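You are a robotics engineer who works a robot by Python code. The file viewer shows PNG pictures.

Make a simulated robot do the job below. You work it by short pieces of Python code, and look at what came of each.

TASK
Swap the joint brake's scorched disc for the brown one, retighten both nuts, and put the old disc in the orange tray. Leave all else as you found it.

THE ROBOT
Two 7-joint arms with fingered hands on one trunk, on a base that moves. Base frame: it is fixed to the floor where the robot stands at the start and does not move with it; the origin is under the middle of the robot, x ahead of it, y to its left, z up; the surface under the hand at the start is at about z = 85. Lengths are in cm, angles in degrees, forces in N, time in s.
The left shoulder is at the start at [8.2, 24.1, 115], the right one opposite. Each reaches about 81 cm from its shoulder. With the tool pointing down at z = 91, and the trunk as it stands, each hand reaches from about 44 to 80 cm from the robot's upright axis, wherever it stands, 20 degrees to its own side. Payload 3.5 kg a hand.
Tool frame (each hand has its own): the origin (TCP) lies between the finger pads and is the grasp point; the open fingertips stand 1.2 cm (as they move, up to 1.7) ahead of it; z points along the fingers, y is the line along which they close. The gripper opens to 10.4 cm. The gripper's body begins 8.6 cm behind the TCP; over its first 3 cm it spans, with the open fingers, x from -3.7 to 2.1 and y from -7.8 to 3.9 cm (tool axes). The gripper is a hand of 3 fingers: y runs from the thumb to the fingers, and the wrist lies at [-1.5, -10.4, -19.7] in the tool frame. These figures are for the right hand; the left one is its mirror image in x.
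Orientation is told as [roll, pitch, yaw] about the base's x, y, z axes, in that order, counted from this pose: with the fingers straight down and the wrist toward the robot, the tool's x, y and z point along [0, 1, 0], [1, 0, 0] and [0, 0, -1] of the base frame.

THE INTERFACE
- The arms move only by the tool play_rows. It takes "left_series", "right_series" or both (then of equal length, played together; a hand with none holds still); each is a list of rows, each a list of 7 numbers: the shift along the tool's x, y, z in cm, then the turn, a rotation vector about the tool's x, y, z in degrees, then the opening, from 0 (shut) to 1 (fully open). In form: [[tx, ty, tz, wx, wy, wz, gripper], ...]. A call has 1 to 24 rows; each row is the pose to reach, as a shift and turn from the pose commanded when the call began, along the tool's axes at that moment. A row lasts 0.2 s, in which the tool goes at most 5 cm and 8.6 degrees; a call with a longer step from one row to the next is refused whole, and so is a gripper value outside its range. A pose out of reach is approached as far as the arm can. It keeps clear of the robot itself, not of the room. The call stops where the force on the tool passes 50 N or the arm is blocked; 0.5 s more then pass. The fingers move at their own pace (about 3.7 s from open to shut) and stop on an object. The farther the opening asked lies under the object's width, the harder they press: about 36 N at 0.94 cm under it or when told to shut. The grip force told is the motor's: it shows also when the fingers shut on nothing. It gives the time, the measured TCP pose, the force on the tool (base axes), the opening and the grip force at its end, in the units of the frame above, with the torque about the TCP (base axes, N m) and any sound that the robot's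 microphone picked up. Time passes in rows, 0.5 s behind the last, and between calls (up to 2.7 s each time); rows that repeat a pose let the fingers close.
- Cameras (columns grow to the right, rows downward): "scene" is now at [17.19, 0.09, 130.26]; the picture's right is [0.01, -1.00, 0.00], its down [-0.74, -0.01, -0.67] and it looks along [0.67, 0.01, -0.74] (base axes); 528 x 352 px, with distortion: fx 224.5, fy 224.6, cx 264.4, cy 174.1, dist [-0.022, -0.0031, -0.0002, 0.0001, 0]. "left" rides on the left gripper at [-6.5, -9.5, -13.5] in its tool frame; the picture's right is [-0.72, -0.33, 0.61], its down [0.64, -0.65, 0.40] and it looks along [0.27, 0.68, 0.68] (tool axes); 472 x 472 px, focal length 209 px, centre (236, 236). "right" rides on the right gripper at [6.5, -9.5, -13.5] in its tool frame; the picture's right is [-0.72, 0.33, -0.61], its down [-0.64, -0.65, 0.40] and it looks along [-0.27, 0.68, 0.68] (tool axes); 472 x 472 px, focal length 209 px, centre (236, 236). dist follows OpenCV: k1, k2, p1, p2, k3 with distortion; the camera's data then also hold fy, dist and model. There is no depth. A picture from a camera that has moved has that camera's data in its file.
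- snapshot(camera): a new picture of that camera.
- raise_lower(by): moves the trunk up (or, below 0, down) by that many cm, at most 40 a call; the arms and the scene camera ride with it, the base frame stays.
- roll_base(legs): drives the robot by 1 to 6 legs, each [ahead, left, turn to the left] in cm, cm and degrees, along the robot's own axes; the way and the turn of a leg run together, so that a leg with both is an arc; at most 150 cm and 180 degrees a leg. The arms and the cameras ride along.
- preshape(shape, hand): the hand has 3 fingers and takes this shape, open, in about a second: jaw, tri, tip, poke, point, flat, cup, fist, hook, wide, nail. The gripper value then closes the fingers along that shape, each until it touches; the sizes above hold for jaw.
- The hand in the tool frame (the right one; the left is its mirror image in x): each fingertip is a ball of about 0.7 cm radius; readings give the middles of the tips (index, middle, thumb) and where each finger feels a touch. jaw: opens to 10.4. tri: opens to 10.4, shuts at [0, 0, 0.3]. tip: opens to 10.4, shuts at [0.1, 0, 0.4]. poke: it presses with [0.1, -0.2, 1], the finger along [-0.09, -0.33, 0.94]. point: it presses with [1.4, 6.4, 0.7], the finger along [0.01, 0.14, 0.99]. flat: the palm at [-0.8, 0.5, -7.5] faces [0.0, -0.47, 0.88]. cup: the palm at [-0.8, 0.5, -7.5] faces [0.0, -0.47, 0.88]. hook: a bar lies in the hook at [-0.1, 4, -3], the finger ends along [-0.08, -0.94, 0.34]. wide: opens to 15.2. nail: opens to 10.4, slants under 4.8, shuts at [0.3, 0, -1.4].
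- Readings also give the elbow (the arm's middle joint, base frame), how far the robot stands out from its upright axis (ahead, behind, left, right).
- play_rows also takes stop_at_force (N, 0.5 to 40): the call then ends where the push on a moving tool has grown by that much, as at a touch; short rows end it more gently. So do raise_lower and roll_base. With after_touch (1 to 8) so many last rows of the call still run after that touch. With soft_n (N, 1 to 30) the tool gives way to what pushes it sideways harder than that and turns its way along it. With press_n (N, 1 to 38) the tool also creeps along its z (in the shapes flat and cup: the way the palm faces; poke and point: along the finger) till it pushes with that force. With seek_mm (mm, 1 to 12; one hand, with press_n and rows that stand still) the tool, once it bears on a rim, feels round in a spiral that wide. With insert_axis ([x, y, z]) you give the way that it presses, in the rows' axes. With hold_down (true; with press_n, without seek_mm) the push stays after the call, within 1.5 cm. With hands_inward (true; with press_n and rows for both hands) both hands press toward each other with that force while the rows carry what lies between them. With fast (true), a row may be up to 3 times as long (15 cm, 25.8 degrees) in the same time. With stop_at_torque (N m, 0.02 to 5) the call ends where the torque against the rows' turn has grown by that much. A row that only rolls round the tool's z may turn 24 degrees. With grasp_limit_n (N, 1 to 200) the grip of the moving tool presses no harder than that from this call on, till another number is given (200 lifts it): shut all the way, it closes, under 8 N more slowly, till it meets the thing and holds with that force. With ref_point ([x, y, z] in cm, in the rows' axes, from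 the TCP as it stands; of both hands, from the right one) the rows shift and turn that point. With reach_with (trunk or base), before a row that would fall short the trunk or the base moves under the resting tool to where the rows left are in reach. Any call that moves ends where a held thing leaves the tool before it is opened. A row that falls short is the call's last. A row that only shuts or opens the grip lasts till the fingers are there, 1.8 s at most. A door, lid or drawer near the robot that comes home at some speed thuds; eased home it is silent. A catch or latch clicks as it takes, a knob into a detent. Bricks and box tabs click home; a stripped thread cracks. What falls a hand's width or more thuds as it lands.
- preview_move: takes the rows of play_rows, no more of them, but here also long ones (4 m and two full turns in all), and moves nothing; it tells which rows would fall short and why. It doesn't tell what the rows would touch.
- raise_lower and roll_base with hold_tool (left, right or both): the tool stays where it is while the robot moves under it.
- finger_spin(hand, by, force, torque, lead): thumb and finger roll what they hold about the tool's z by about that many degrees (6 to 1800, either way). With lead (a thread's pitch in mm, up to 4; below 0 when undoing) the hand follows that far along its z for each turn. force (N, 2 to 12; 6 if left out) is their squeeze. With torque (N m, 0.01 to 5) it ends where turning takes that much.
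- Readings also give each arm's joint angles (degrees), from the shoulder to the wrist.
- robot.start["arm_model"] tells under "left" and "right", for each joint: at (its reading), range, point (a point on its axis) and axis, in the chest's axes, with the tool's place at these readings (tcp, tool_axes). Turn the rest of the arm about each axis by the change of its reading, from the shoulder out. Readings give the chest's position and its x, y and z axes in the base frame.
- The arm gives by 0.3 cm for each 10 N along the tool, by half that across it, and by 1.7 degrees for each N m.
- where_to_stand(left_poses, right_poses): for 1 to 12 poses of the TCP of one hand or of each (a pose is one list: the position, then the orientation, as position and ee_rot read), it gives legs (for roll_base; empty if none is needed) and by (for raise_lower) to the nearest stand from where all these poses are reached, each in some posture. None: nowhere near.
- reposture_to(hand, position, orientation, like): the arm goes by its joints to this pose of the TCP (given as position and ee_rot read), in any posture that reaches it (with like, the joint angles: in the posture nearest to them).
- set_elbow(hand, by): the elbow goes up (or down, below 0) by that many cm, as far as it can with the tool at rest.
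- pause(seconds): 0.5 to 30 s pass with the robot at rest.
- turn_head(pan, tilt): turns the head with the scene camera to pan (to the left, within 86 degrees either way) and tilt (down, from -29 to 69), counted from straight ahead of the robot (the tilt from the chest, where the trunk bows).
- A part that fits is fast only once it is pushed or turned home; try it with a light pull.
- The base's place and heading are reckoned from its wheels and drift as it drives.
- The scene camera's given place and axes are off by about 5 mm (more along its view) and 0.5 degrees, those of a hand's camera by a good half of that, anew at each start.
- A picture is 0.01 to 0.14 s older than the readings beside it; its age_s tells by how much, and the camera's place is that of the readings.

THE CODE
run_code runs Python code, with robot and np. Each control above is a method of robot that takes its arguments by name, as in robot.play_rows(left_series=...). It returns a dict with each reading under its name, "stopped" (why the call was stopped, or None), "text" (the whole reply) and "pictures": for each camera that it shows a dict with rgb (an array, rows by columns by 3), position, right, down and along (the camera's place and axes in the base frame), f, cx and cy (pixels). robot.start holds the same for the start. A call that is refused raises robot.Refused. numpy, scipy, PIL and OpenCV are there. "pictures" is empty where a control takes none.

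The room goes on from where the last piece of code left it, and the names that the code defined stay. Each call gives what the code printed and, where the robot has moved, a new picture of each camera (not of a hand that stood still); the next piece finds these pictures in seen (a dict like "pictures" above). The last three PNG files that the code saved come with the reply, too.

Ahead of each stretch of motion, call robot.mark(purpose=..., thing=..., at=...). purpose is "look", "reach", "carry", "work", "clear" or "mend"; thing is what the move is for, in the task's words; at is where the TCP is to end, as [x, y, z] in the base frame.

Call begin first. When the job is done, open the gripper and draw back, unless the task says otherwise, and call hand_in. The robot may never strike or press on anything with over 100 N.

Request:
begin()

```text
The code runs in /workdir/runs/start0.
time: 0.0
left_position: [52.6, 22.66, 109.31]
left_ee_rot: [0.1, 0.0, 0.1]
left_ft_force: [0.4, 0.1, -0.9]
left_moment: [-0.01, 0.04, 0.01]
left_opening: 10.37
left_finger_force: 0.0
left_shape: jaw
left_fingertips: [[-0.64, 5.79, 0.29], [1.12, 5.89, 0.45], [0.0, -5.82, 0.22]]
left_joint angles: [80.4, 37.3, -33.7, 113.2, 53.4, -115.2, 45.4]
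left_elbow: [32.5, 41.01, 109.27]
right_position: [47.3, -24.96, 104.68]
right_ee_rot: [0.0, 0.0, -0.1]
right_ft_force: [0.2, -0.5, -0.3]
right_moment: [-0.02, 0.0, 0.01]
right_opening: 10.36
right_finger_force: 0.0
right_shape: jaw
right_fingertips: [[0.6, 5.86, 0.3], [-1.09, 5.93, 0.39], [-0.04, -5.88, 0.23]]
right_joint angles: [66.6, 45.1, -26.1, 128.9, 55.6, -115.1, 49.3]
right_elbow: [28.06, -44.37, 104.73]
trunk travel left (down, up): [-24.7, 50.7]
robot x, y, heading: [-0.46, -0.2, -0.3]
stands out: [60.3, 24.0, 48.7, 52.1]
chest position: [6.25, -0.07, 115.3]
chest axes: [[0.9849, 0.0, -0.1734], [0.0, 1.0, 0.0], [0.1734, 0.0, 0.9849]]
head pan, tilt: [0.6, 47.8]
at 0 s; pictures: scene, right, left
```

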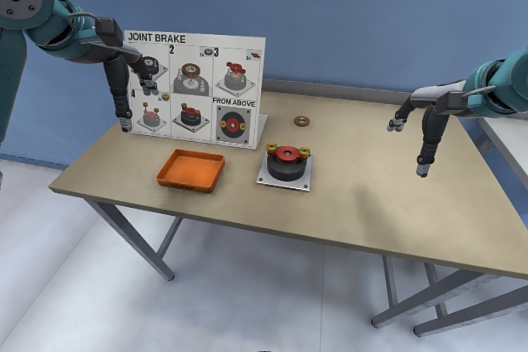

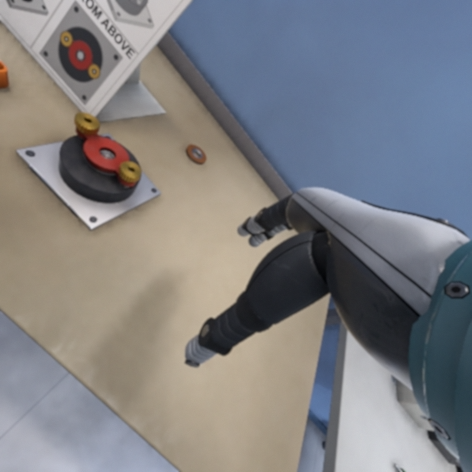

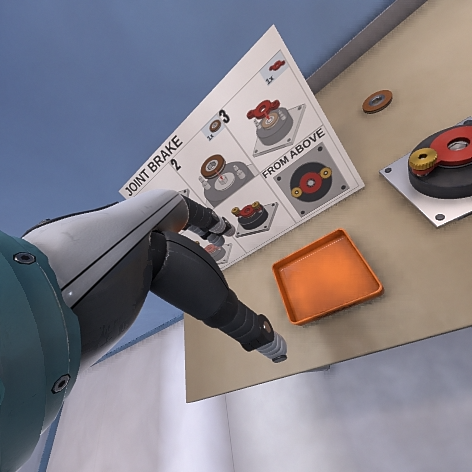

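```python
from PIL import Image
import cv2
P=robot.start['pictures']
print(robot.start.keys())
for k,v in P.items():
    print(k,{a:(b if a!='rgb' else b.shape) for a,b in v.items()})
def crop(p,x0,y0,x1,y1,s,name):
    im=Image.fromarray(p['rgb'] if isinstance(p,dict) else p).crop((x0,y0,x1,y1)); im=im.resize((int((x1-x0)*s),int((y1-y0)*s)),Image.BICUBIC); im.save(name)
crop(P['scene'],115,20,335,200,5,'a.png')
crop(P['left'],110,10,472,290,3.5,'b.png')
crop(P['right'],0,0,240,240,4,'c.png')
print(robot.start['arm_model'])
```

```text
dict_keys(['stopped', 'text', 'time', 'left_position', 'left_ee_rot', 'left_ft_force', 'left_moment', 'left_opening', 'left_finger_force', 'left_shape', 'left_fingertips', 'left_joint angles', 'left_elbow', 'right_position', 'right_ee_rot', 'right_ft_force', 'right_moment', 'right_opening', 'right_finger_force', 'right_shape', 'right_fingertips', 'right_joint angles', 'right_elbow', 'trunk travel left (down, up)', 'robot x, y, heading', 'stands out', 'chest position', 'chest axes', 'head pan, tilt', 'pictures', 'arm_model'])
scene {'position': array([1.7190e+01, 9.0000e-02, 1.3026e+02]), 'right': array([ 0.0109, -0.9999,  0.    ]), 'down': array([-0.7406, -0.0081, -0.6719]), 'along': array([ 0.6719,  0.0073, -0.7406]), 'f': 224.5, 'cx': 264.4, 'cy': 174.1, 'fy': 224.6, 'dist': array([-0.022 , -0.0031, -0.0002,  0.0001,  0.    ]), 'model': 'radial', 'age_s': 0.034, 'rgb': (352, 528, 3)}
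right {'position': array([ 37.76, -18.5 , 118.11]), 'right': array([ 0.3265, -0.7191,  0.6135]), 'down': array([-0.6516, -0.6414, -0.4051]), 'along': array([ 0.6848, -0.2675, -0.6779]), 'f': 209.2, 'cx': 236.0, 'cy': 236.0, 'age_s': 0.041, 'rgb': (472, 472, 3)}
left {'position': array([ 43.11,  16.34, 122.91]), 'right': array([-0.3255, -0.7199, -0.6131]), 'down': array([-0.6539,  0.6397, -0.404 ]), 'along': array([ 0.683 ,  0.2693, -0.679 ]), 'f': 209.2, 'cx': 236.0, 'cy': 236.0, 'age_s': 0.037, 'rgb': (472, 472, 3)}
{'left': {'at': [80.44, 37.33, -33.71, 113.15, 53.38, -115.17, 45.37], 'range': [[-66.0, 170.0], [-23.0, 147.0], [-147.0, 147.0], [2.0, 144.0], [-164.0, 164.0], [-115.0, 115.0], [-172.0, 172.0]], 'point': [[2.0, 17.35, 0.0], [2.0, 24.05, 0.0], [9.1, 29.54, -1.19], [27.0, 41.07, -1.79], [30.71, 36.44, 5.45], [33.05, 24.24, 19.74], [37.07, 24.24, 15.99]], 'axis': [[0.0, -1.0, 0.0], [0.1661, 0.0, 0.9861], [-0.7842, -0.6063, 0.1321], [0.4052, -0.6615, -0.631], [-0.1238, 0.6442, -0.7548], [-0.4852, -0.7028, -0.5202], [-0.7308, -0.0007, 0.6826]], 'slides': [False, False, False, False, False, False, False], 'tcp': [46.75, 22.75, 2.12], 'tool_axes': [[-0.0008, 1.0, 0.0002], [0.985, 0.0008, 0.1728], [0.1728, 0.0003, -0.985]]}, 'right': {'at': [66.6, 45.11, -26.09, 128.94, 55.57, -115.1, 49.29], 'range': [[-66.0, 170.0], [-23.0, 147.0], [-147.0, 147.0], [2.0, 144.0], [-164.0, 164.0], [-115.0, 115.0], [-172.0, 172.0]], 'point': [[2.0, -17.35, 0.0], [2.0, -24.05, 0.0], [7.86, -30.46, -2.54], [23.38, -44.53, -6.44], [26.82, -39.43, 0.62], [28.57, -26.43, 14.27], [32.59, -26.43, 10.52]], 'axis': [[0.0, -1.0, 0.0], [-0.3971, 0.0, -0.9178], [0.6478, -0.7084, -0.2803], [-0.4093, -0.6339, 0.6563], [0.0927, 0.6867, 0.721], [0.5173, -0.652, 0.5544], [0.7311, 0.0, -0.6823]], 'slides':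 [False, False, False, False, False, False, False], 'tcp': [42.28, -24.92, -3.35], 'tool_axes': [[-0.0003, 1.0, -0.0003], [0.9849, 0.0003, 0.1733], [0.1733, -0.0003, -0.9849]]}}
at 0 s; pictures: a.png, b.png, c.png
```

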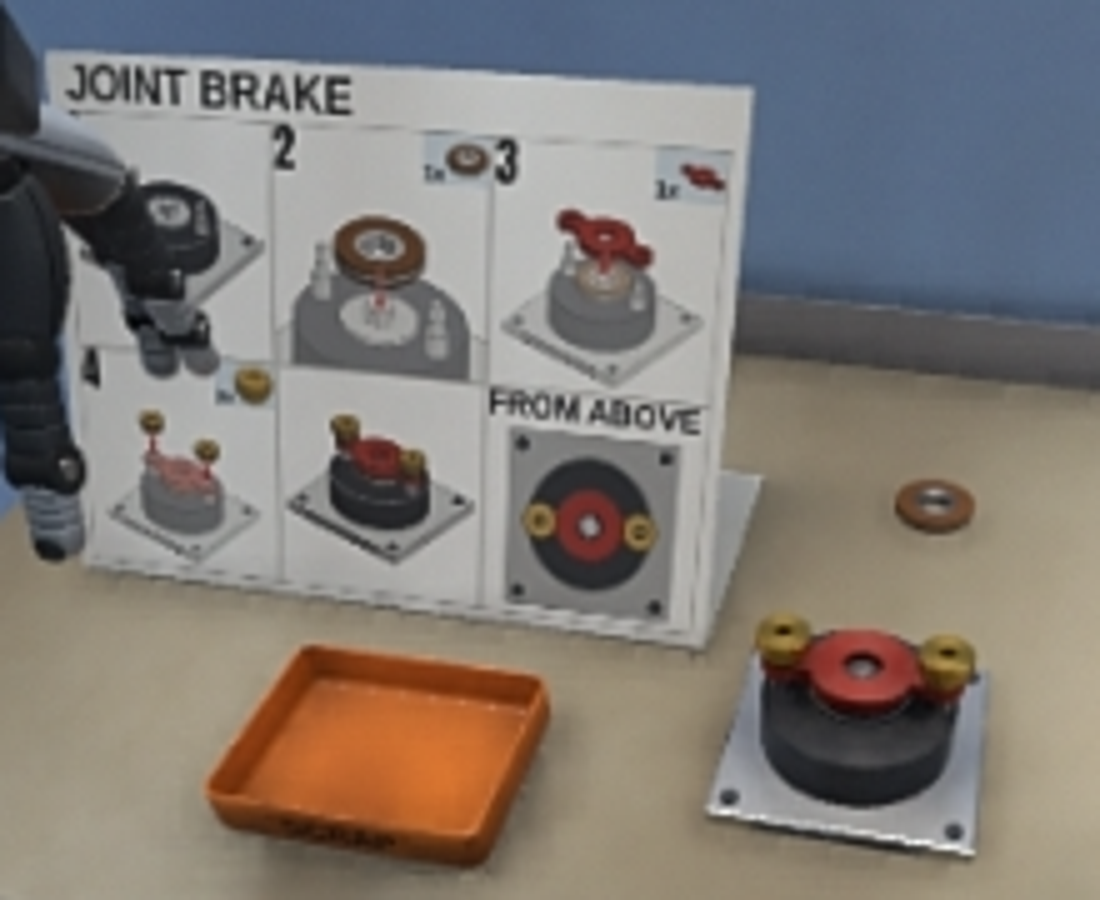

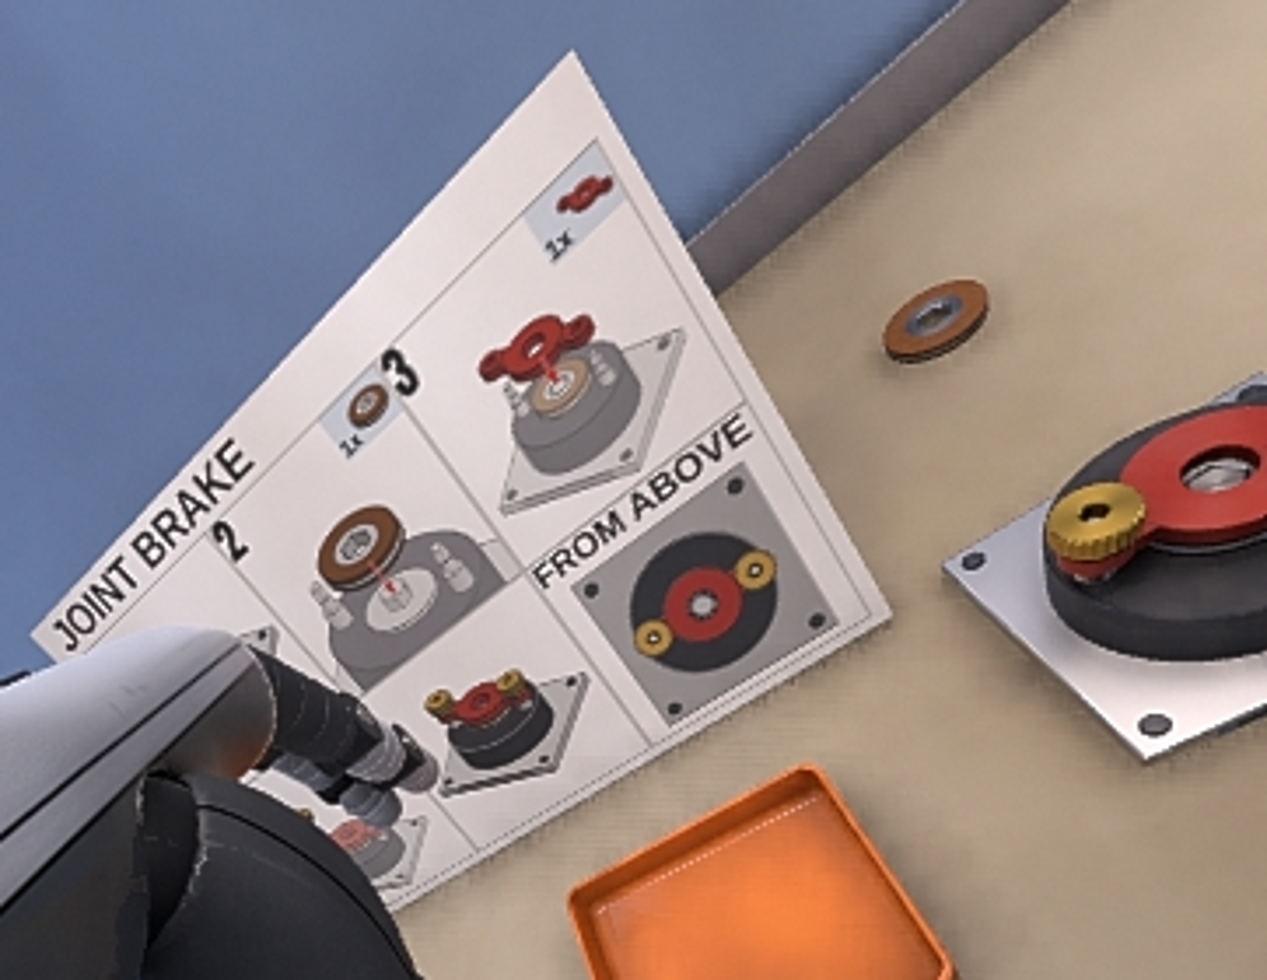

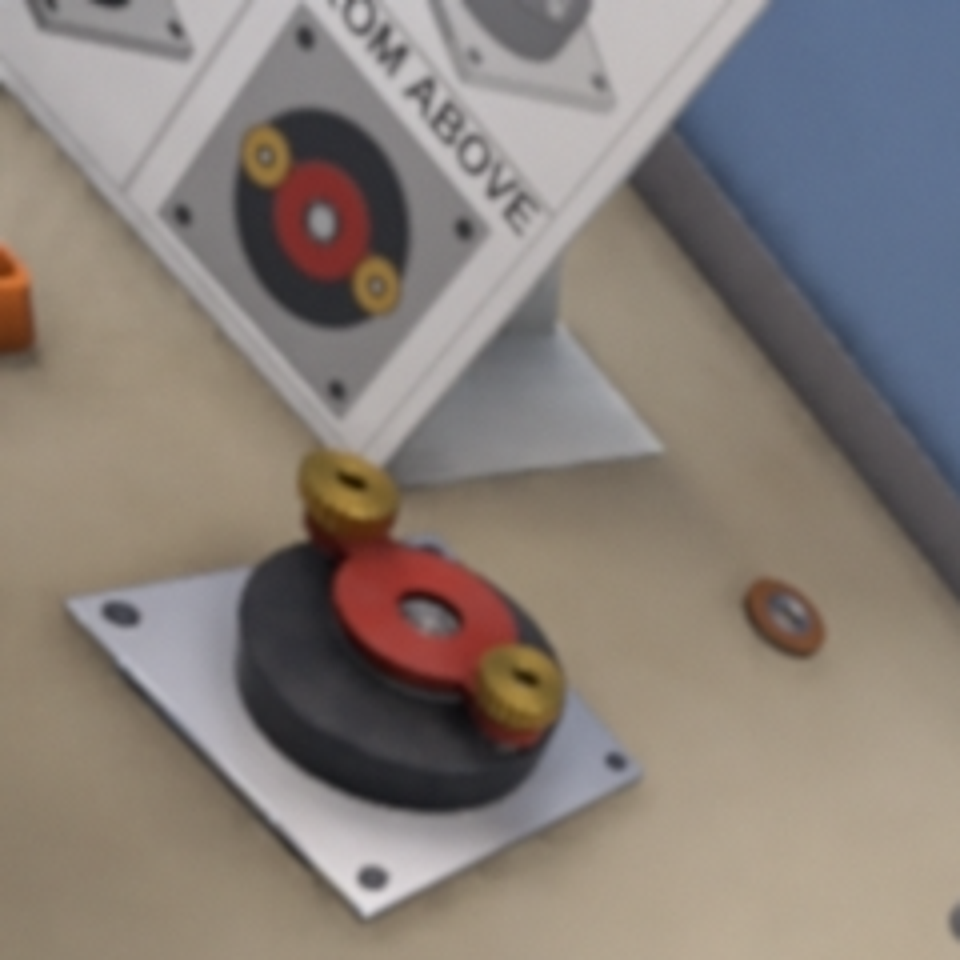

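```python
def snap(cam,n=6):
    ims=[];
    for i in range(n):
        r=robot.snapshot(camera=cam); p=r['pictures'][cam]; ims.append(p['rgb'].astype(float))
    p=dict(p); p['rgb']=np.clip(np.mean(ims,0),0,255).round().astype(np.uint8); p['sd']=np.std(ims,0).mean(); p['t']=r.get('time')
    return p
S0=snap('scene');L0=snap('left');R0=snap('right')
print(S0['sd'],L0['sd'],R0['sd'],S0['t'],R0['t'])
crop(L0,185,135,265,215,12,'a.png')
crop(L0,235,75,315,165,11,'b.png')
crop(L0,350,75,472,235,7,'c.png')
```

```text
0.6841665356517289 6.299350563686973 4.3336520960735125 None None
at 0 s; pictures: a.png, b.png, c.png
```

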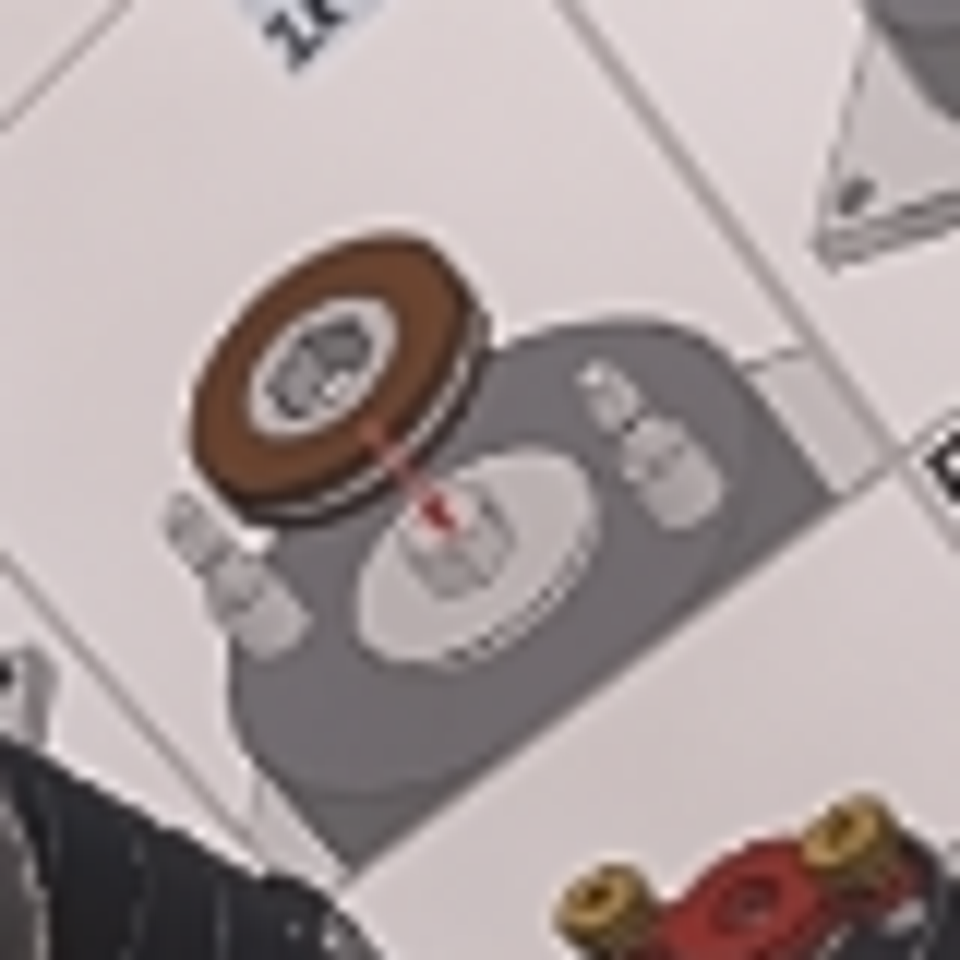

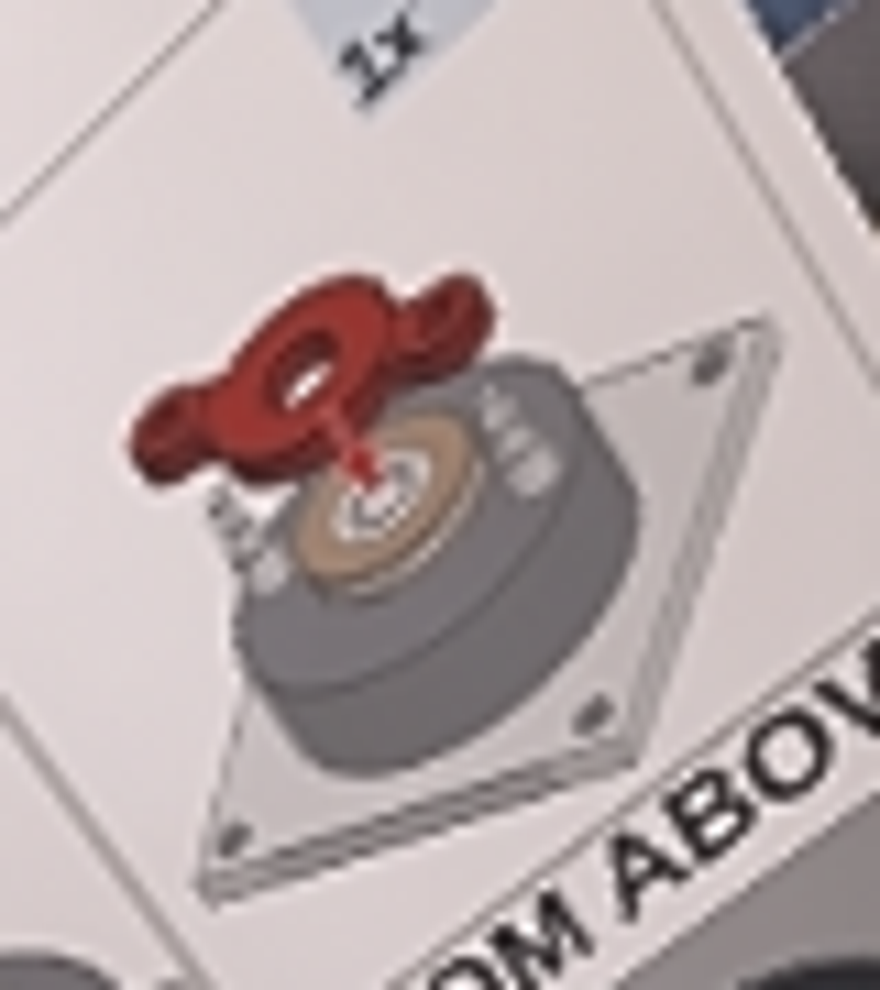

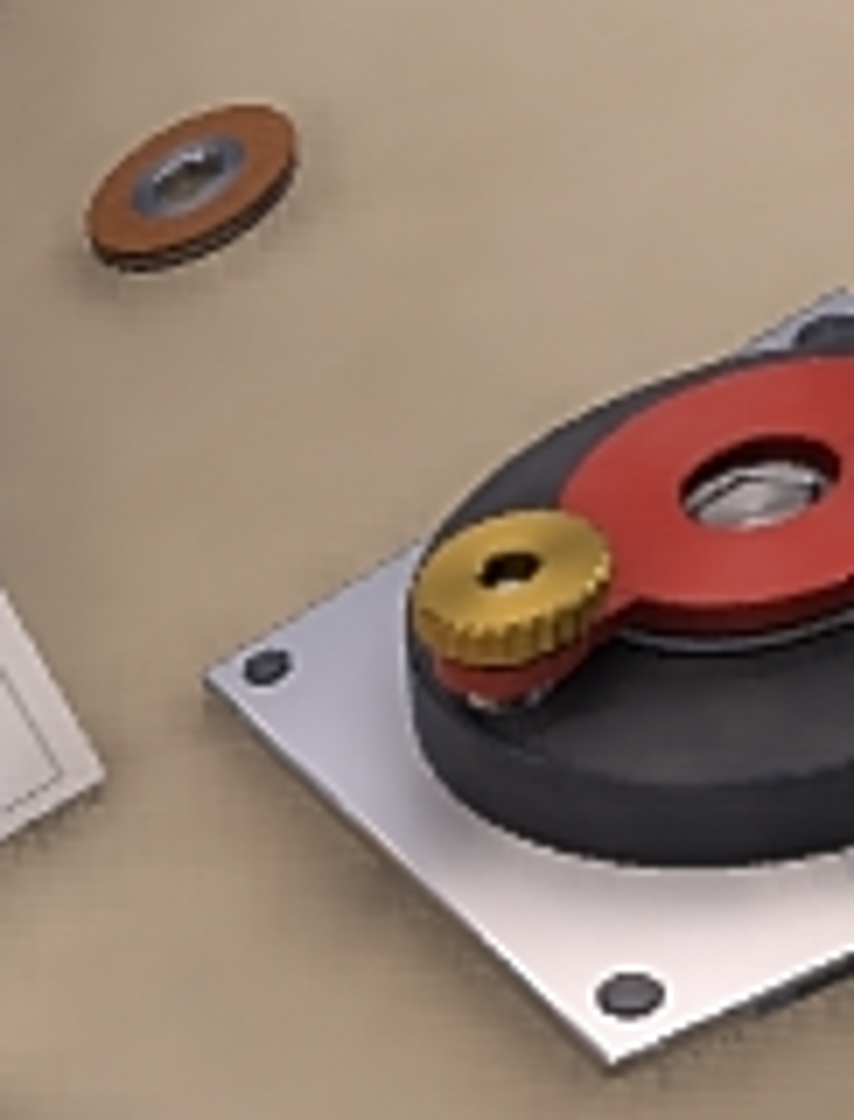

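```python
from scipy.spatial.transform import Rotation as Rot
from scipy.optimize import least_squares
def Kmat(p): return np.array([[p['f'],0,p['cx']],[0,p.get('fy',p['f']),p['cy']],[0,0,1.]])
def Rcam(p):
    M=np.array([p['right'],p['down'],p['along']]); U,_,V=np.linalg.svd(M); return U@V
def ray(p,uv):
    if 'dist' in p:
        x=cv2.undistortPoints(np.array([[uv]],float),Kmat(p),np.array(p['dist']))[0,0]
    else: x=[(uv[0]-p['cx'])/p['f'],(uv[1]-p['cy'])/p['f']]
    d=Rcam(p).T@np.array([x[0],x[1],1.]); return np.array(p['position'],float),d/np.linalg.norm(d)
def proj(p,X):
    X=np.atleast_2d(np.array(X,float)); c=(X-p['position'])@Rcam(p).T
    x=c[:,0]/c[:,2];y=c[:,1]/c[:,2]
    if 'dist' in p:
        k1,k2,p1,p2,k3=p['dist']; r2=x*x+y*y; s=1+k1*r2+k2*r2**2+k3*r2**3
        x,y=x*s+2*p1*x*y+p2*(r2+2*x*x), y*s+p1*(r2+2*y*y)+2*p2*x*y
    return np.stack([p['f']*x+p['cx'],p.get('fy',p['f'])*y+p['cy']],1)
def onz(p,uv,z):
    o,d=ray(p,uv); return o+d*(z-o[2])/d[2]
def tri(obs):
    A=np.zeros((3,3));b=np.zeros(3)
    for p,uv in obs:
        o,d=ray(p,uv); M=np.eye(3)-np.outer(d,d); A+=M;b+=M@o
    X=np.linalg.solve(A,b)
    return X.round(2),[ (proj(p,X)[0]-uv).round(1) for p,uv in obs]
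crop(S0,250,105,325,200,11,'a.png')
crop(R0,10,105,170,235,7,'b.png')
crop(R0,175,135,215,175,20,'c.png')
```

```text
at 0 s; pictures: a.png, b.png, c.png
```

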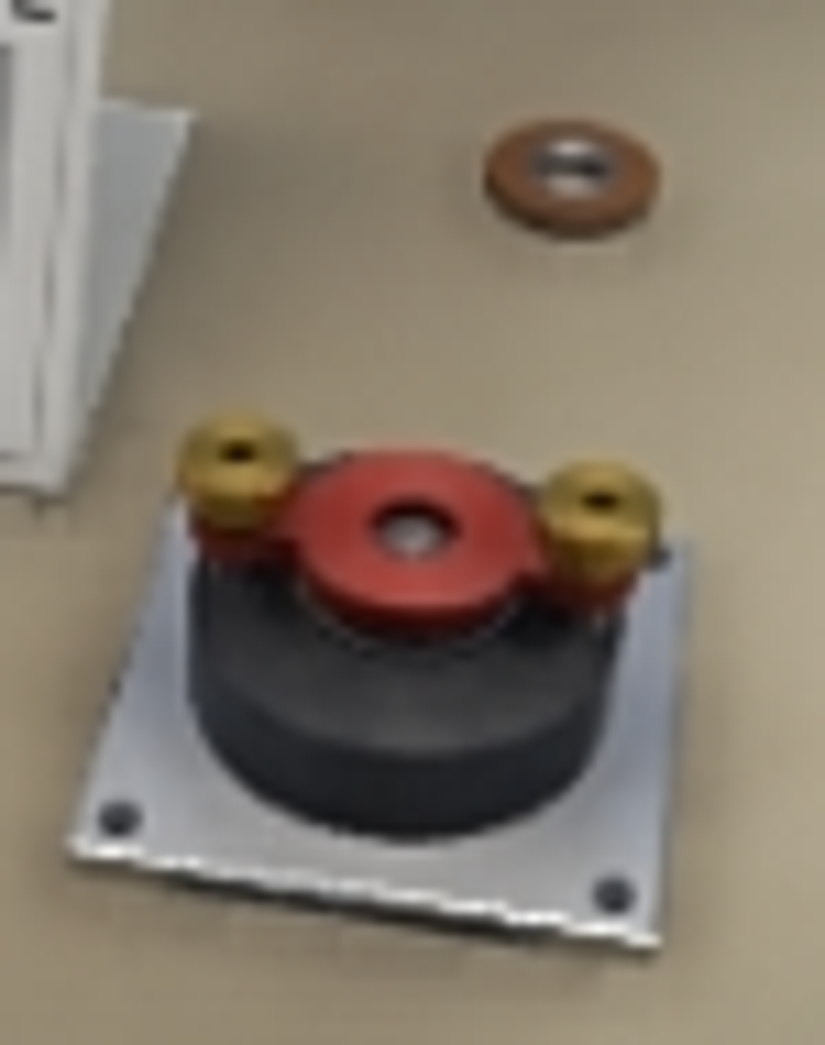

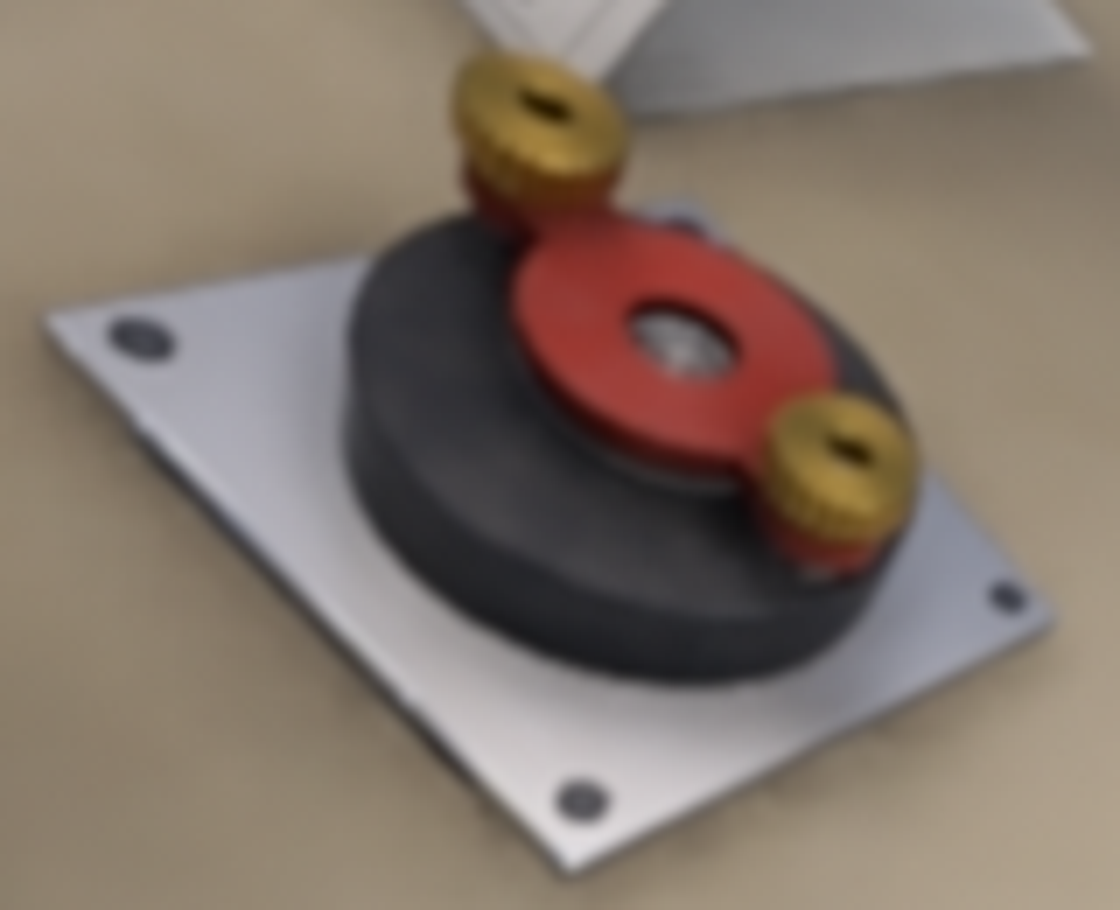

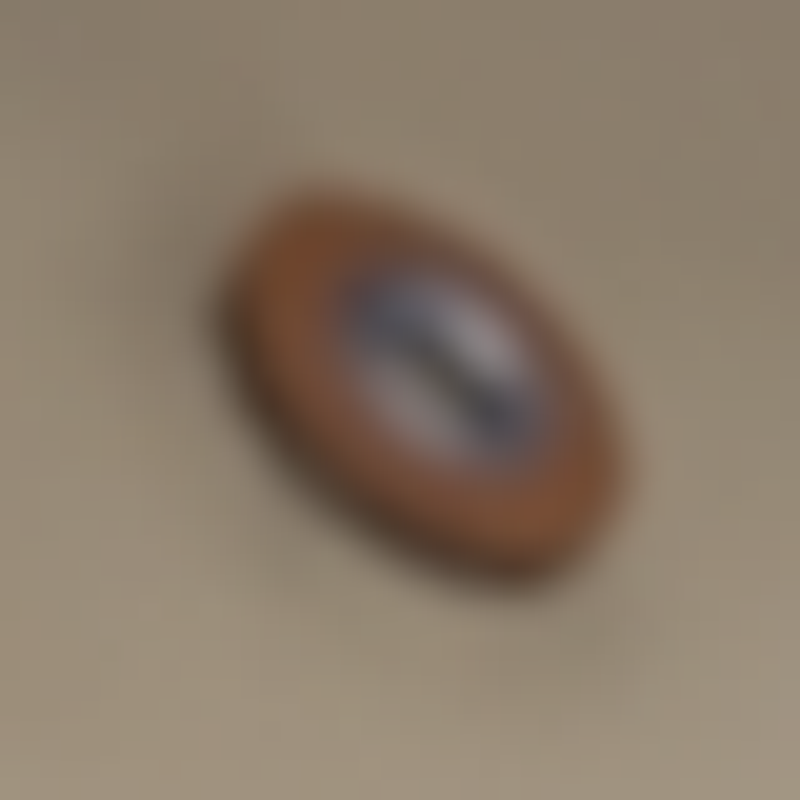

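```python
s=lambda x,y:(S0,np.array([250+x/11,105+y/11]))
r_=lambda x,y:(R0,np.array([10+x/7,105+y/7]))
l=lambda x,y:(L0,np.array([350+x/7,75+y/7]))
obs0=dict(nutL=[s(238,453),r_(545,104),l(508,570)],
nutR=[s(601,501),r_(849,450)],
plate=[s(413,527),r_(684,338),l(760,482)],
hNL=[s(119,819),r_(142,339),l(630,994)],
hNR=[s(613,893),r_(582,801)],
hFR=[s(655,555),r_(1008,597)],
hFL=[r_(680,225),l(267,667)],
cNL=[s(68,850),r_(42,318),l(612,1064)],
cNR=[s(660,947),r_(570,873)],
disc=[s(573,170),(R0,np.array([175+440/20,135+372/20])),l(189,177)])
for k,v in obs0.items(): print(k,*tri(v))
for nm,pts in dict(tray=[(176,149),(224,155),(211,188),(157,178)]).items():
    print([onz(S0,q,87.5).round(1) for q in pts])
print('board',onz(S0,(255,149),85),onz(S0,(131,133),85),onz(S0,(267,115),85), tri([(S0,np.array([265.5,37.3])),(L0,np.array([273.5,24]))]))
print('edge',onz(S0,(50,187),85),onz(S0,(527,274),85))
```

```text
nutL [61.36 -1.23 92.37] [array([-0.2, -0.2]), array([0.1, 0.5]), array([ 0.3, -0. ])]
nutR [59.66 -9.58 92.4 ] [array([-0., -0.]), array([-0.,  0.])]
plate [60.55 -5.42 90.71] [array([-0.2,  0.1]), array([ 0.2, -0. ]), array([ 0.3, -0.1])]
hNL [55.83  1.54 85.59] [array([-0.3, -0.1]), array([0.8, 0.1]), array([0.7, 0.2])]
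hNR [ 53.45 -10.11  85.73] [array([0.2, 0.3]), array([ 0.1, -0.5])]
hFR [ 65.02 -12.48  85.74] [array([-0., -0.]), array([-0.,  0.])]
hFL [67.37 -0.6  85.78] [array([-0.,  0.]), array([-0., -0.])]
cNL [55.02  2.74 85.33] [array([-0.3,  0.1]), array([0.6, 0.1]), array([ 0.5, -0.1])]
cNR [ 52.11 -11.04  85.5 ] [array([0.1, 0.1]), array([ 0. , -0.2])]
disc [ 83.44 -12.3   85.2 ] [array([ 0.1, -0.2]), array([-0.2,  0.2]), array([-0.1,  0.1])]
[array([65.4, 26. , 87.5]), array([63. , 11.9, 87.5]), array([51.3, 13.5, 87.5]), array([54.3, 27.8, 87.5])]
board [68.48179336  3.49699366 85.        ] [76.0641499  44.75830755 85.        ] [ 8.68300230e+01 -8.24659122e-02  8.50000000e+01] (array([ 83.19,   0.52, 111.07]), [array([ 0. , -0.1]), array([0.1, 0.1])])
edge [53.00429595 57.2570094  85.        ] [ 31.75365258 -52.43490024  85.        ]
at 0 s; pictures: none, as the robot has not moved
```

```python
from PIL import ImageDraw
def circ(c,r,n=72,a0=0):
    t=np.linspace(0,2*np.pi,n+1)+np.radians(a0); return np.array(c,float)+r*np.stack([np.cos(t),np.sin(t),0*t],1)
def over(p,box,s,curves,name,gain=1.0):
    x0,y0,x1,y1=[int(v) for v in box]
    a=p['rgb'] if gain==1 else (255*(p['rgb']/255.)**(1/gain)).astype(np.uint8)
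    im=Image.fromarray(a).crop((x0,y0,x1,y1)).resize((int((x1-x0)*s),int((y1-y0)*s)),Image.BICUBIC)
    d=ImageDraw.Draw(im); cols=['lime','cyan','magenta','yellow','white','blue']
    for i,c in enumerate(curves):
        uv=(proj(p,c)-[x0,y0])*s
        if len(uv)==1: u,v=uv[0]; d.line([u-6,v,u+6,v],fill=cols[i%6]); d.line([u,v-6,u,v+6],fill=cols[i%6])
        else: d.line([tuple(q) for q in uv],fill=cols[i%6],width=1)
    im.save(name)
over(L0,(350,75,472,235),8,[circ([83.44,-12.3,85.25],2.7),circ([83.44,-12.3,84.5],2.7),circ([61.36,-1.2,92.37],1.4),circ([61.36,-1.2,91.4],1.4),circ([60.55,-5.4,90.7],2.8),circ([60.55,-5.4,90.1],2.8),circ([60.5,-5.4,88.6],5.2),circ([60.5,-5.4,85.5],5.2)],'a.png')
over(R0,(10,105,170,235),7,[circ([59.66,-9.58,92.4],1.4),circ([59.66,-9.58,91.4],1.4),circ([61.36,-1.2,92.37],1.4),circ([61.36,-1.2,91.4],1.4),circ([60.55,-5.4,90.7],2.8),circ([60.55,-5.4,90.1],2.8),circ([60.5,-5.4,88.6],5.2),circ([60.5,-5.4,85.5],5.2)],'b.png')
print(robot.where_to_stand(right_poses=[[83.4,-12.3,86,0,0,0],[83.4,-12.3,95,0,0,0],[60.5,-5.4,90,0,0,-11],[61.4,-1.2,92,0,0,0],[61.4,-1.2,98,0,0,0],[59.7,-9.6,98,0,0,0]],left_poses=[[60.5,-5.4,90,0,0,-11],[60.5,-5.4,97,0,0,-11],[58.5,19.8,88,0,0,0]])['text'])
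print(robot.where_to_stand(right_poses=[[83.4,-12.3,86,0,0,10]])['text'])
print(robot.where_to_stand(right_poses=[[60.5,-5.4,90,0,0,-11],[61.4,-1.2,92,0,0,0],[61.4,-1.2,98,0,0,0],[59.7,-9.6,98,0,0,0]],left_poses=[[60.5,-5.4,90,0,0,-11],[60.5,-5.4,97,0,0,-11],[58.5,19.8,88,0,0,0]])['text'])
```

```text
legs: [[15.0, 7.5, 0.0]]
by: -10.0
legs: [[15.0, 7.5, 0.0]]
by: -10.0
legs: [[7.5, 0.0, 0.0]]
by: 0.0
at 0 s; pictures: scene, a.png, b.png
```

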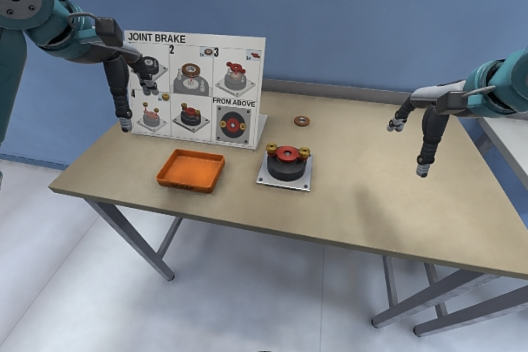

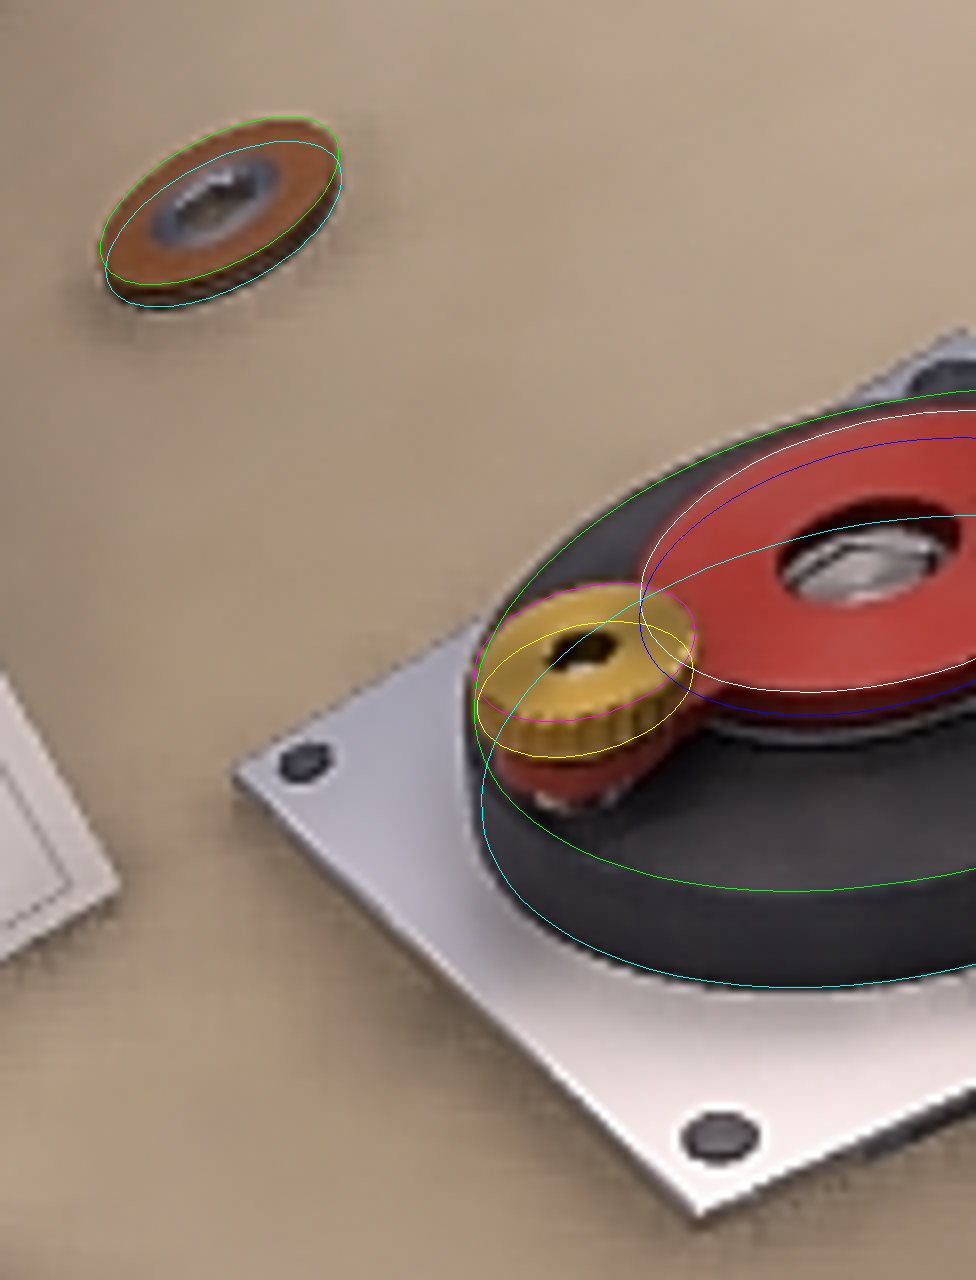

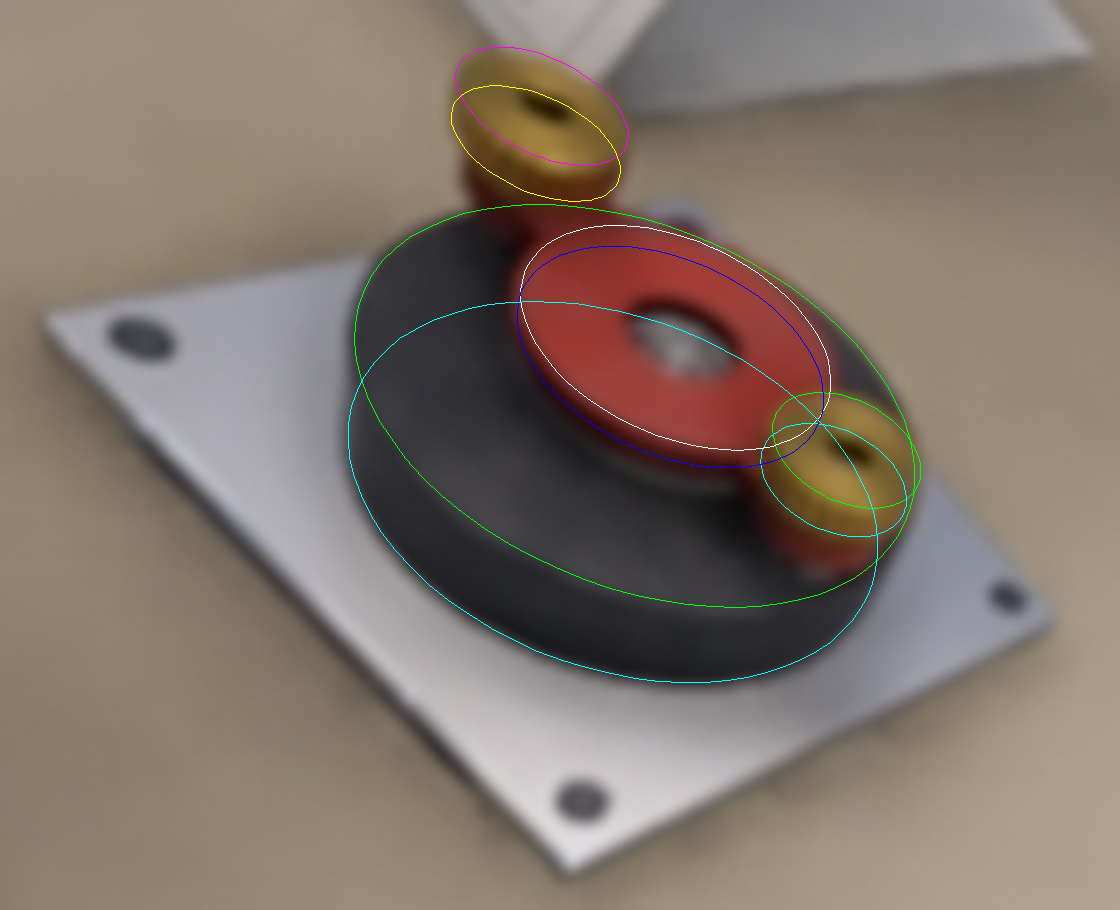

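```python
AM=robot.start['arm_model']
R00=np.array([[0,1,0],[1,0,0],[0,0,-1.]]).T
def Rtool(rpy): return Rot.from_euler('xyz',rpy,degrees=True).as_matrix()@R00
def fk(h,q):
    m=AM[h]; R=np.eye(3); t=np.zeros(3); el=None
    for i in range(7):
        a=np.array(m['axis'][i]); a=a/np.linalg.norm(a); p=np.array(m['point'][i])
        if i==3: el=R@p+t
        Ri=Rot.from_rotvec(a*np.radians(q[i]-m['at'][i])).as_matrix()
        t=t+R@(p-Ri@p); R=R@Ri
    return R@np.array(m['tcp'])+t, R@np.array(m['tool_axes']).T, el
def ik(h,pos,rpy,cp,ca,q0=None):
    C=np.array(ca).T; p=C.T@(np.array(pos)-cp); Rt=C.T@Rtool(rpy)
    rg=np.array(AM[h]['range']); q0=np.clip(AM[h]['at'] if q0 is None else q0,rg[:,0]+1,rg[:,1]-1); mid=rg.mean(1); hw=(rg[:,1]-rg[:,0])/2
    def f(q):
        a,b,_=fk(h,q); return np.r_[a-p,np.degrees(Rot.from_matrix(b@Rt.T).as_rotvec()),0.05*((q-mid)/hw)**3]
    r=least_squares(f,q0,bounds=(rg[:,0],rg[:,1]))
    return r.x.round(0),np.abs(r.fun[:6]).max().round(2),(C@fk(h,r.x)[2]+cp).round(0)
ca=robot.start['chest axes']
for a,b in [(13,0),(14,4)]:
    cp=np.array(robot.start['chest position'])+[a,b,0]; print(a,b)
    for h,pos,yaw in [('right',[83.4,-12.3,86],0),('right',[83.4,-12.3,86],25),('right',[60.5,-5.4,90],-11),('right',[60.5,-5.4,90],15),('right',[60.5,-5.4,98],15),('right',[61.4,-1.2,93],0),('right',[61.4,-1.2,93],30),('right',[61.4,-1.2,93],60),('right',[59.7,-9.6,98],20),('right',[58,-22,86],20),('left',[60.5,-5.4,90],-25),('left',[60.5,-5.4,98],-25),('left',[58.5,19.8,89],-25),('left',[56,16,102],-45)]:
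        print(' ',h,pos,yaw,*ik(h,pos,[0,0,yaw],cp,ca))
```

```text
13 0
  right [83.4, -12.3, 86] 0 [ 82.  16. -73.  58.  44. -63.  46.] 0.0 [ 50. -30. 107.]
  right [83.4, -12.3, 86] 25 [ 80.  17. -67.  53.  60. -55.   8.] 0.0 [ 49. -31. 106.]
  right [60.5, -5.4, 90] -11 [ 105.   20. -105.  118.   53.  -89.  113.] 0.0 [ 50. -32. 117.]
  right [60.5, -5.4, 90] 15 [ 93.  31. -93. 122.  45. -79.  80.] 0.0 [ 48. -37. 111.]
  right [60.5, -5.4, 98] 15 [109.  31. -94. 122.  60. -79.  80.] 0.0 [ 48. -37. 119.]
  right [61.4, -1.2, 93] 0 [ 107.   17. -101.  113.   55.  -84.  101.] 0.0 [ 51. -30. 118.]
  right [61.4, -1.2, 93] 30 [ 94.  27. -88. 115.  53. -72.  63.] 0.0 [ 49. -35. 112.]
  right [61.4, -1.2, 93] 60 [ 86.  31. -78. 108.  70. -63.  18.] 0.0 [ 48. -37. 109.]
  right [59.7, -9.6, 98] 20 [105.  42. -89. 128.  61. -77.  70.] 0.0 [ 45. -42. 117.]
  right [58, -22, 86] 20 [ 61.  66. -67. 132.  43. -64.  49.] 0.0 [ 33. -50. 106.]
  left [60.5, -5.4, 90] -25 [ 93.  14. -93. 108.  47. -76.  74.] 0.0 [ 51.  28. 111.]
  left [60.5, -5.4, 98] -25 [107.  14. -92. 108.  61. -75.  75.] 0.0 [ 51.  28. 119.]
  left [58.5, 19.8, 89] -25 [ 71.  63. -71. 131.  50. -65.  45.] 0.0 [ 36.  50. 108.]
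  left [56, 16, 102] -45 [ 99.  61. -73. 131.  84. -69.  27.] 0.0 [ 38.  49. 115.]
14 4
  right [83.4, -12.3, 86] 0 [ 80.  23. -72.  65.  44. -63.  45.] 0.0 [ 50. -29. 106.]
  right [83.4, -12.3, 86] 25 [ 78.  24. -65.  60.  61. -56.   7.] 0.0 [ 49. -30. 105.]
  right [60.5, -5.4, 90] -11 [ 104.   29. -105.  125.   50.  -90.  111.] 0.0 [ 50. -32. 116.]
  right [60.5, -5.4, 90] 15 [ 90.  40. -91. 127.  44. -79.  77.] 0.0 [ 47. -37. 111.]
  right [60.5, -5.4, 98] 15 [107.  40. -92. 128.  60. -79.  77.] 0.0 [ 47. -37. 118.]
  right [61.4, -1.2, 93] 0 [ 107.   25. -101.  121.   54.  -85.  100.] 0.0 [ 51. -30. 118.]
  right [61.4, -1.2, 93] 30 [ 93.  35. -87. 122.  53. -72.  60.] 0.0 [ 48. -35. 112.]
  right [61.4, -1.2, 93] 60 [ 85.  38. -76. 114.  72. -63.  15.] 0.0 [ 47. -37. 109.]
  right [59.7, -9.6, 98] 20 [102.  51. -86. 132.  62. -76.  65.] 0.0 [ 44. -42. 116.]
  right [58, -22, 86] 20 [ 52.  73. -58. 132.  47. -58.  43.] 0.0 [ 31. -48. 108.]
  left [60.5, -5.4, 90] -25 [ 94.   6. -94. 103.  47. -77.  77.] 0.0 [ 52.  28. 111.]
  left [60.5, -5.4, 98] -25 [108.   6. -93. 103.  62. -76.  78.] 0.0 [ 52.  28. 119.]
  left [58.5, 19.8, 89] -25 [ 76.  57. -77. 133.  46. -70.  54.] 0.0 [ 40.  52. 108.]
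  left [56, 16, 102] -45 [102.  54. -77. 133.  80. -70.  37.] 0.0 [ 42.  51. 116.]
at 0 s; pictures: none, as the robot has not moved
```

```python
X,e=tri([(S0,np.array([124.4,30.4])),(L0,np.array([118.8,191.7]))]); print(X,e)
assert X[0]>85
last=robot.start
def show(r,keys=None):
    global last
    last=r; print(r['text'])
robot.mark(purpose='reach',thing='joint brake',at=[60.3,-25.0,104.7])
show(robot.roll_base(legs=[[13.5,0,0]]))
S1=snap('scene');R1=snap('right');L1=snap('left')
```

```text
[ 93.64  43.34 110.24] [array([-0.2, -0.3]), array([0.4, 0.1])]
time: 1.8
left_position: [66.18, 22.6, 109.34]
left_ee_rot: [0.1, 0.0, 0.1]
left_ft_force: [-0.2, -0.7, 0.6]
left_moment: [0.0, -0.02, 0.02]
left_opening: 10.37
left_finger_force: 0.0
left_shape: jaw
left_fingertips: [[-0.64, 5.79, 0.29], [1.12, 5.89, 0.45], [0.0, -5.82, 0.22]]
left_joint angles: [80.4, 37.3, -33.7, 113.2, 53.4, -115.2, 45.4]
left_elbow: [46.43, 41.01, 109.05]
right_position: [60.68, -24.96, 104.79]
right_ee_rot: [0.0, 0.0, -0.1]
right_ft_force: [0.4, 0.2, 0.0]
right_moment: [0.0, 0.02, 0.02]
right_opening: 10.37
right_finger_force: 0.1
right_shape: jaw
right_fingertips: [[0.6, 5.86, 0.3], [-1.09, 5.93, 0.39], [-0.04, -5.88, 0.23]]
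right_joint angles: [66.6, 45.1, -26.1, 128.9, 55.6, -115.1, 49.3]
right_elbow: [41.59, -44.67, 104.85]
trunk travel left (down, up): [-24.7, 50.7]
robot x, y, heading: [13.77, 0.14, -0.1]
stands out: [60.2, 24.0, 48.6, 52.1]
chest position: [19.78, -0.07, 115.32]
chest axes: [[0.9849, -0.0012, -0.1731], [0.0012, 1.0, 0.0], [0.1731, -0.0002, 0.9849]]
head pan, tilt: [0.6, 47.8]
at 2 s; pictures: scene, right, left
```

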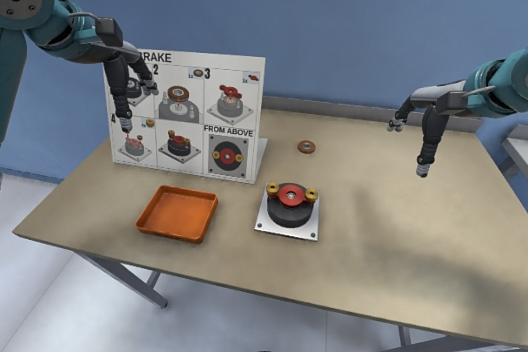

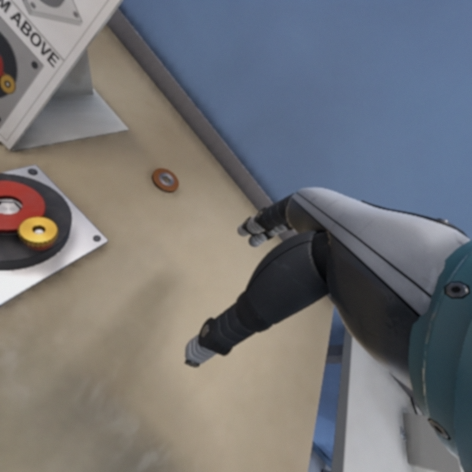

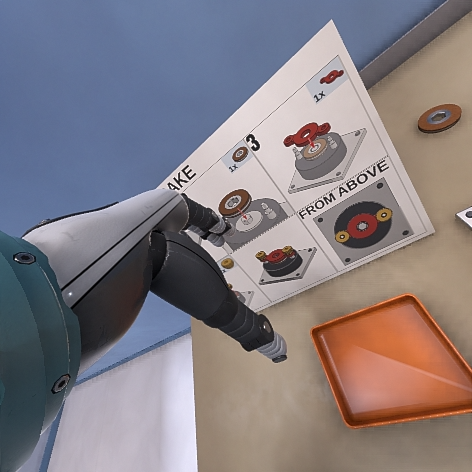

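```python
crop(S1,245,135,330,245,10,'a.png')
crop(R1,0,160,115,290,8,'b.png')
a=Image.fromarray(L1['rgb']).crop((412,95,468,143)).resize((56*14,48*14),Image.BICUBIC)
b=Image.fromarray(S1['rgb']).crop((108,112,204,176)).resize((96*10,64*10),Image.BICUBIC)
c=Image.new('RGB',(784+960,672)); c.paste(a,(0,0)); c.paste(b,(784,0)); c.save('c.png')
```

```text
at 2 s; pictures: a.png, b.png, c.png
```

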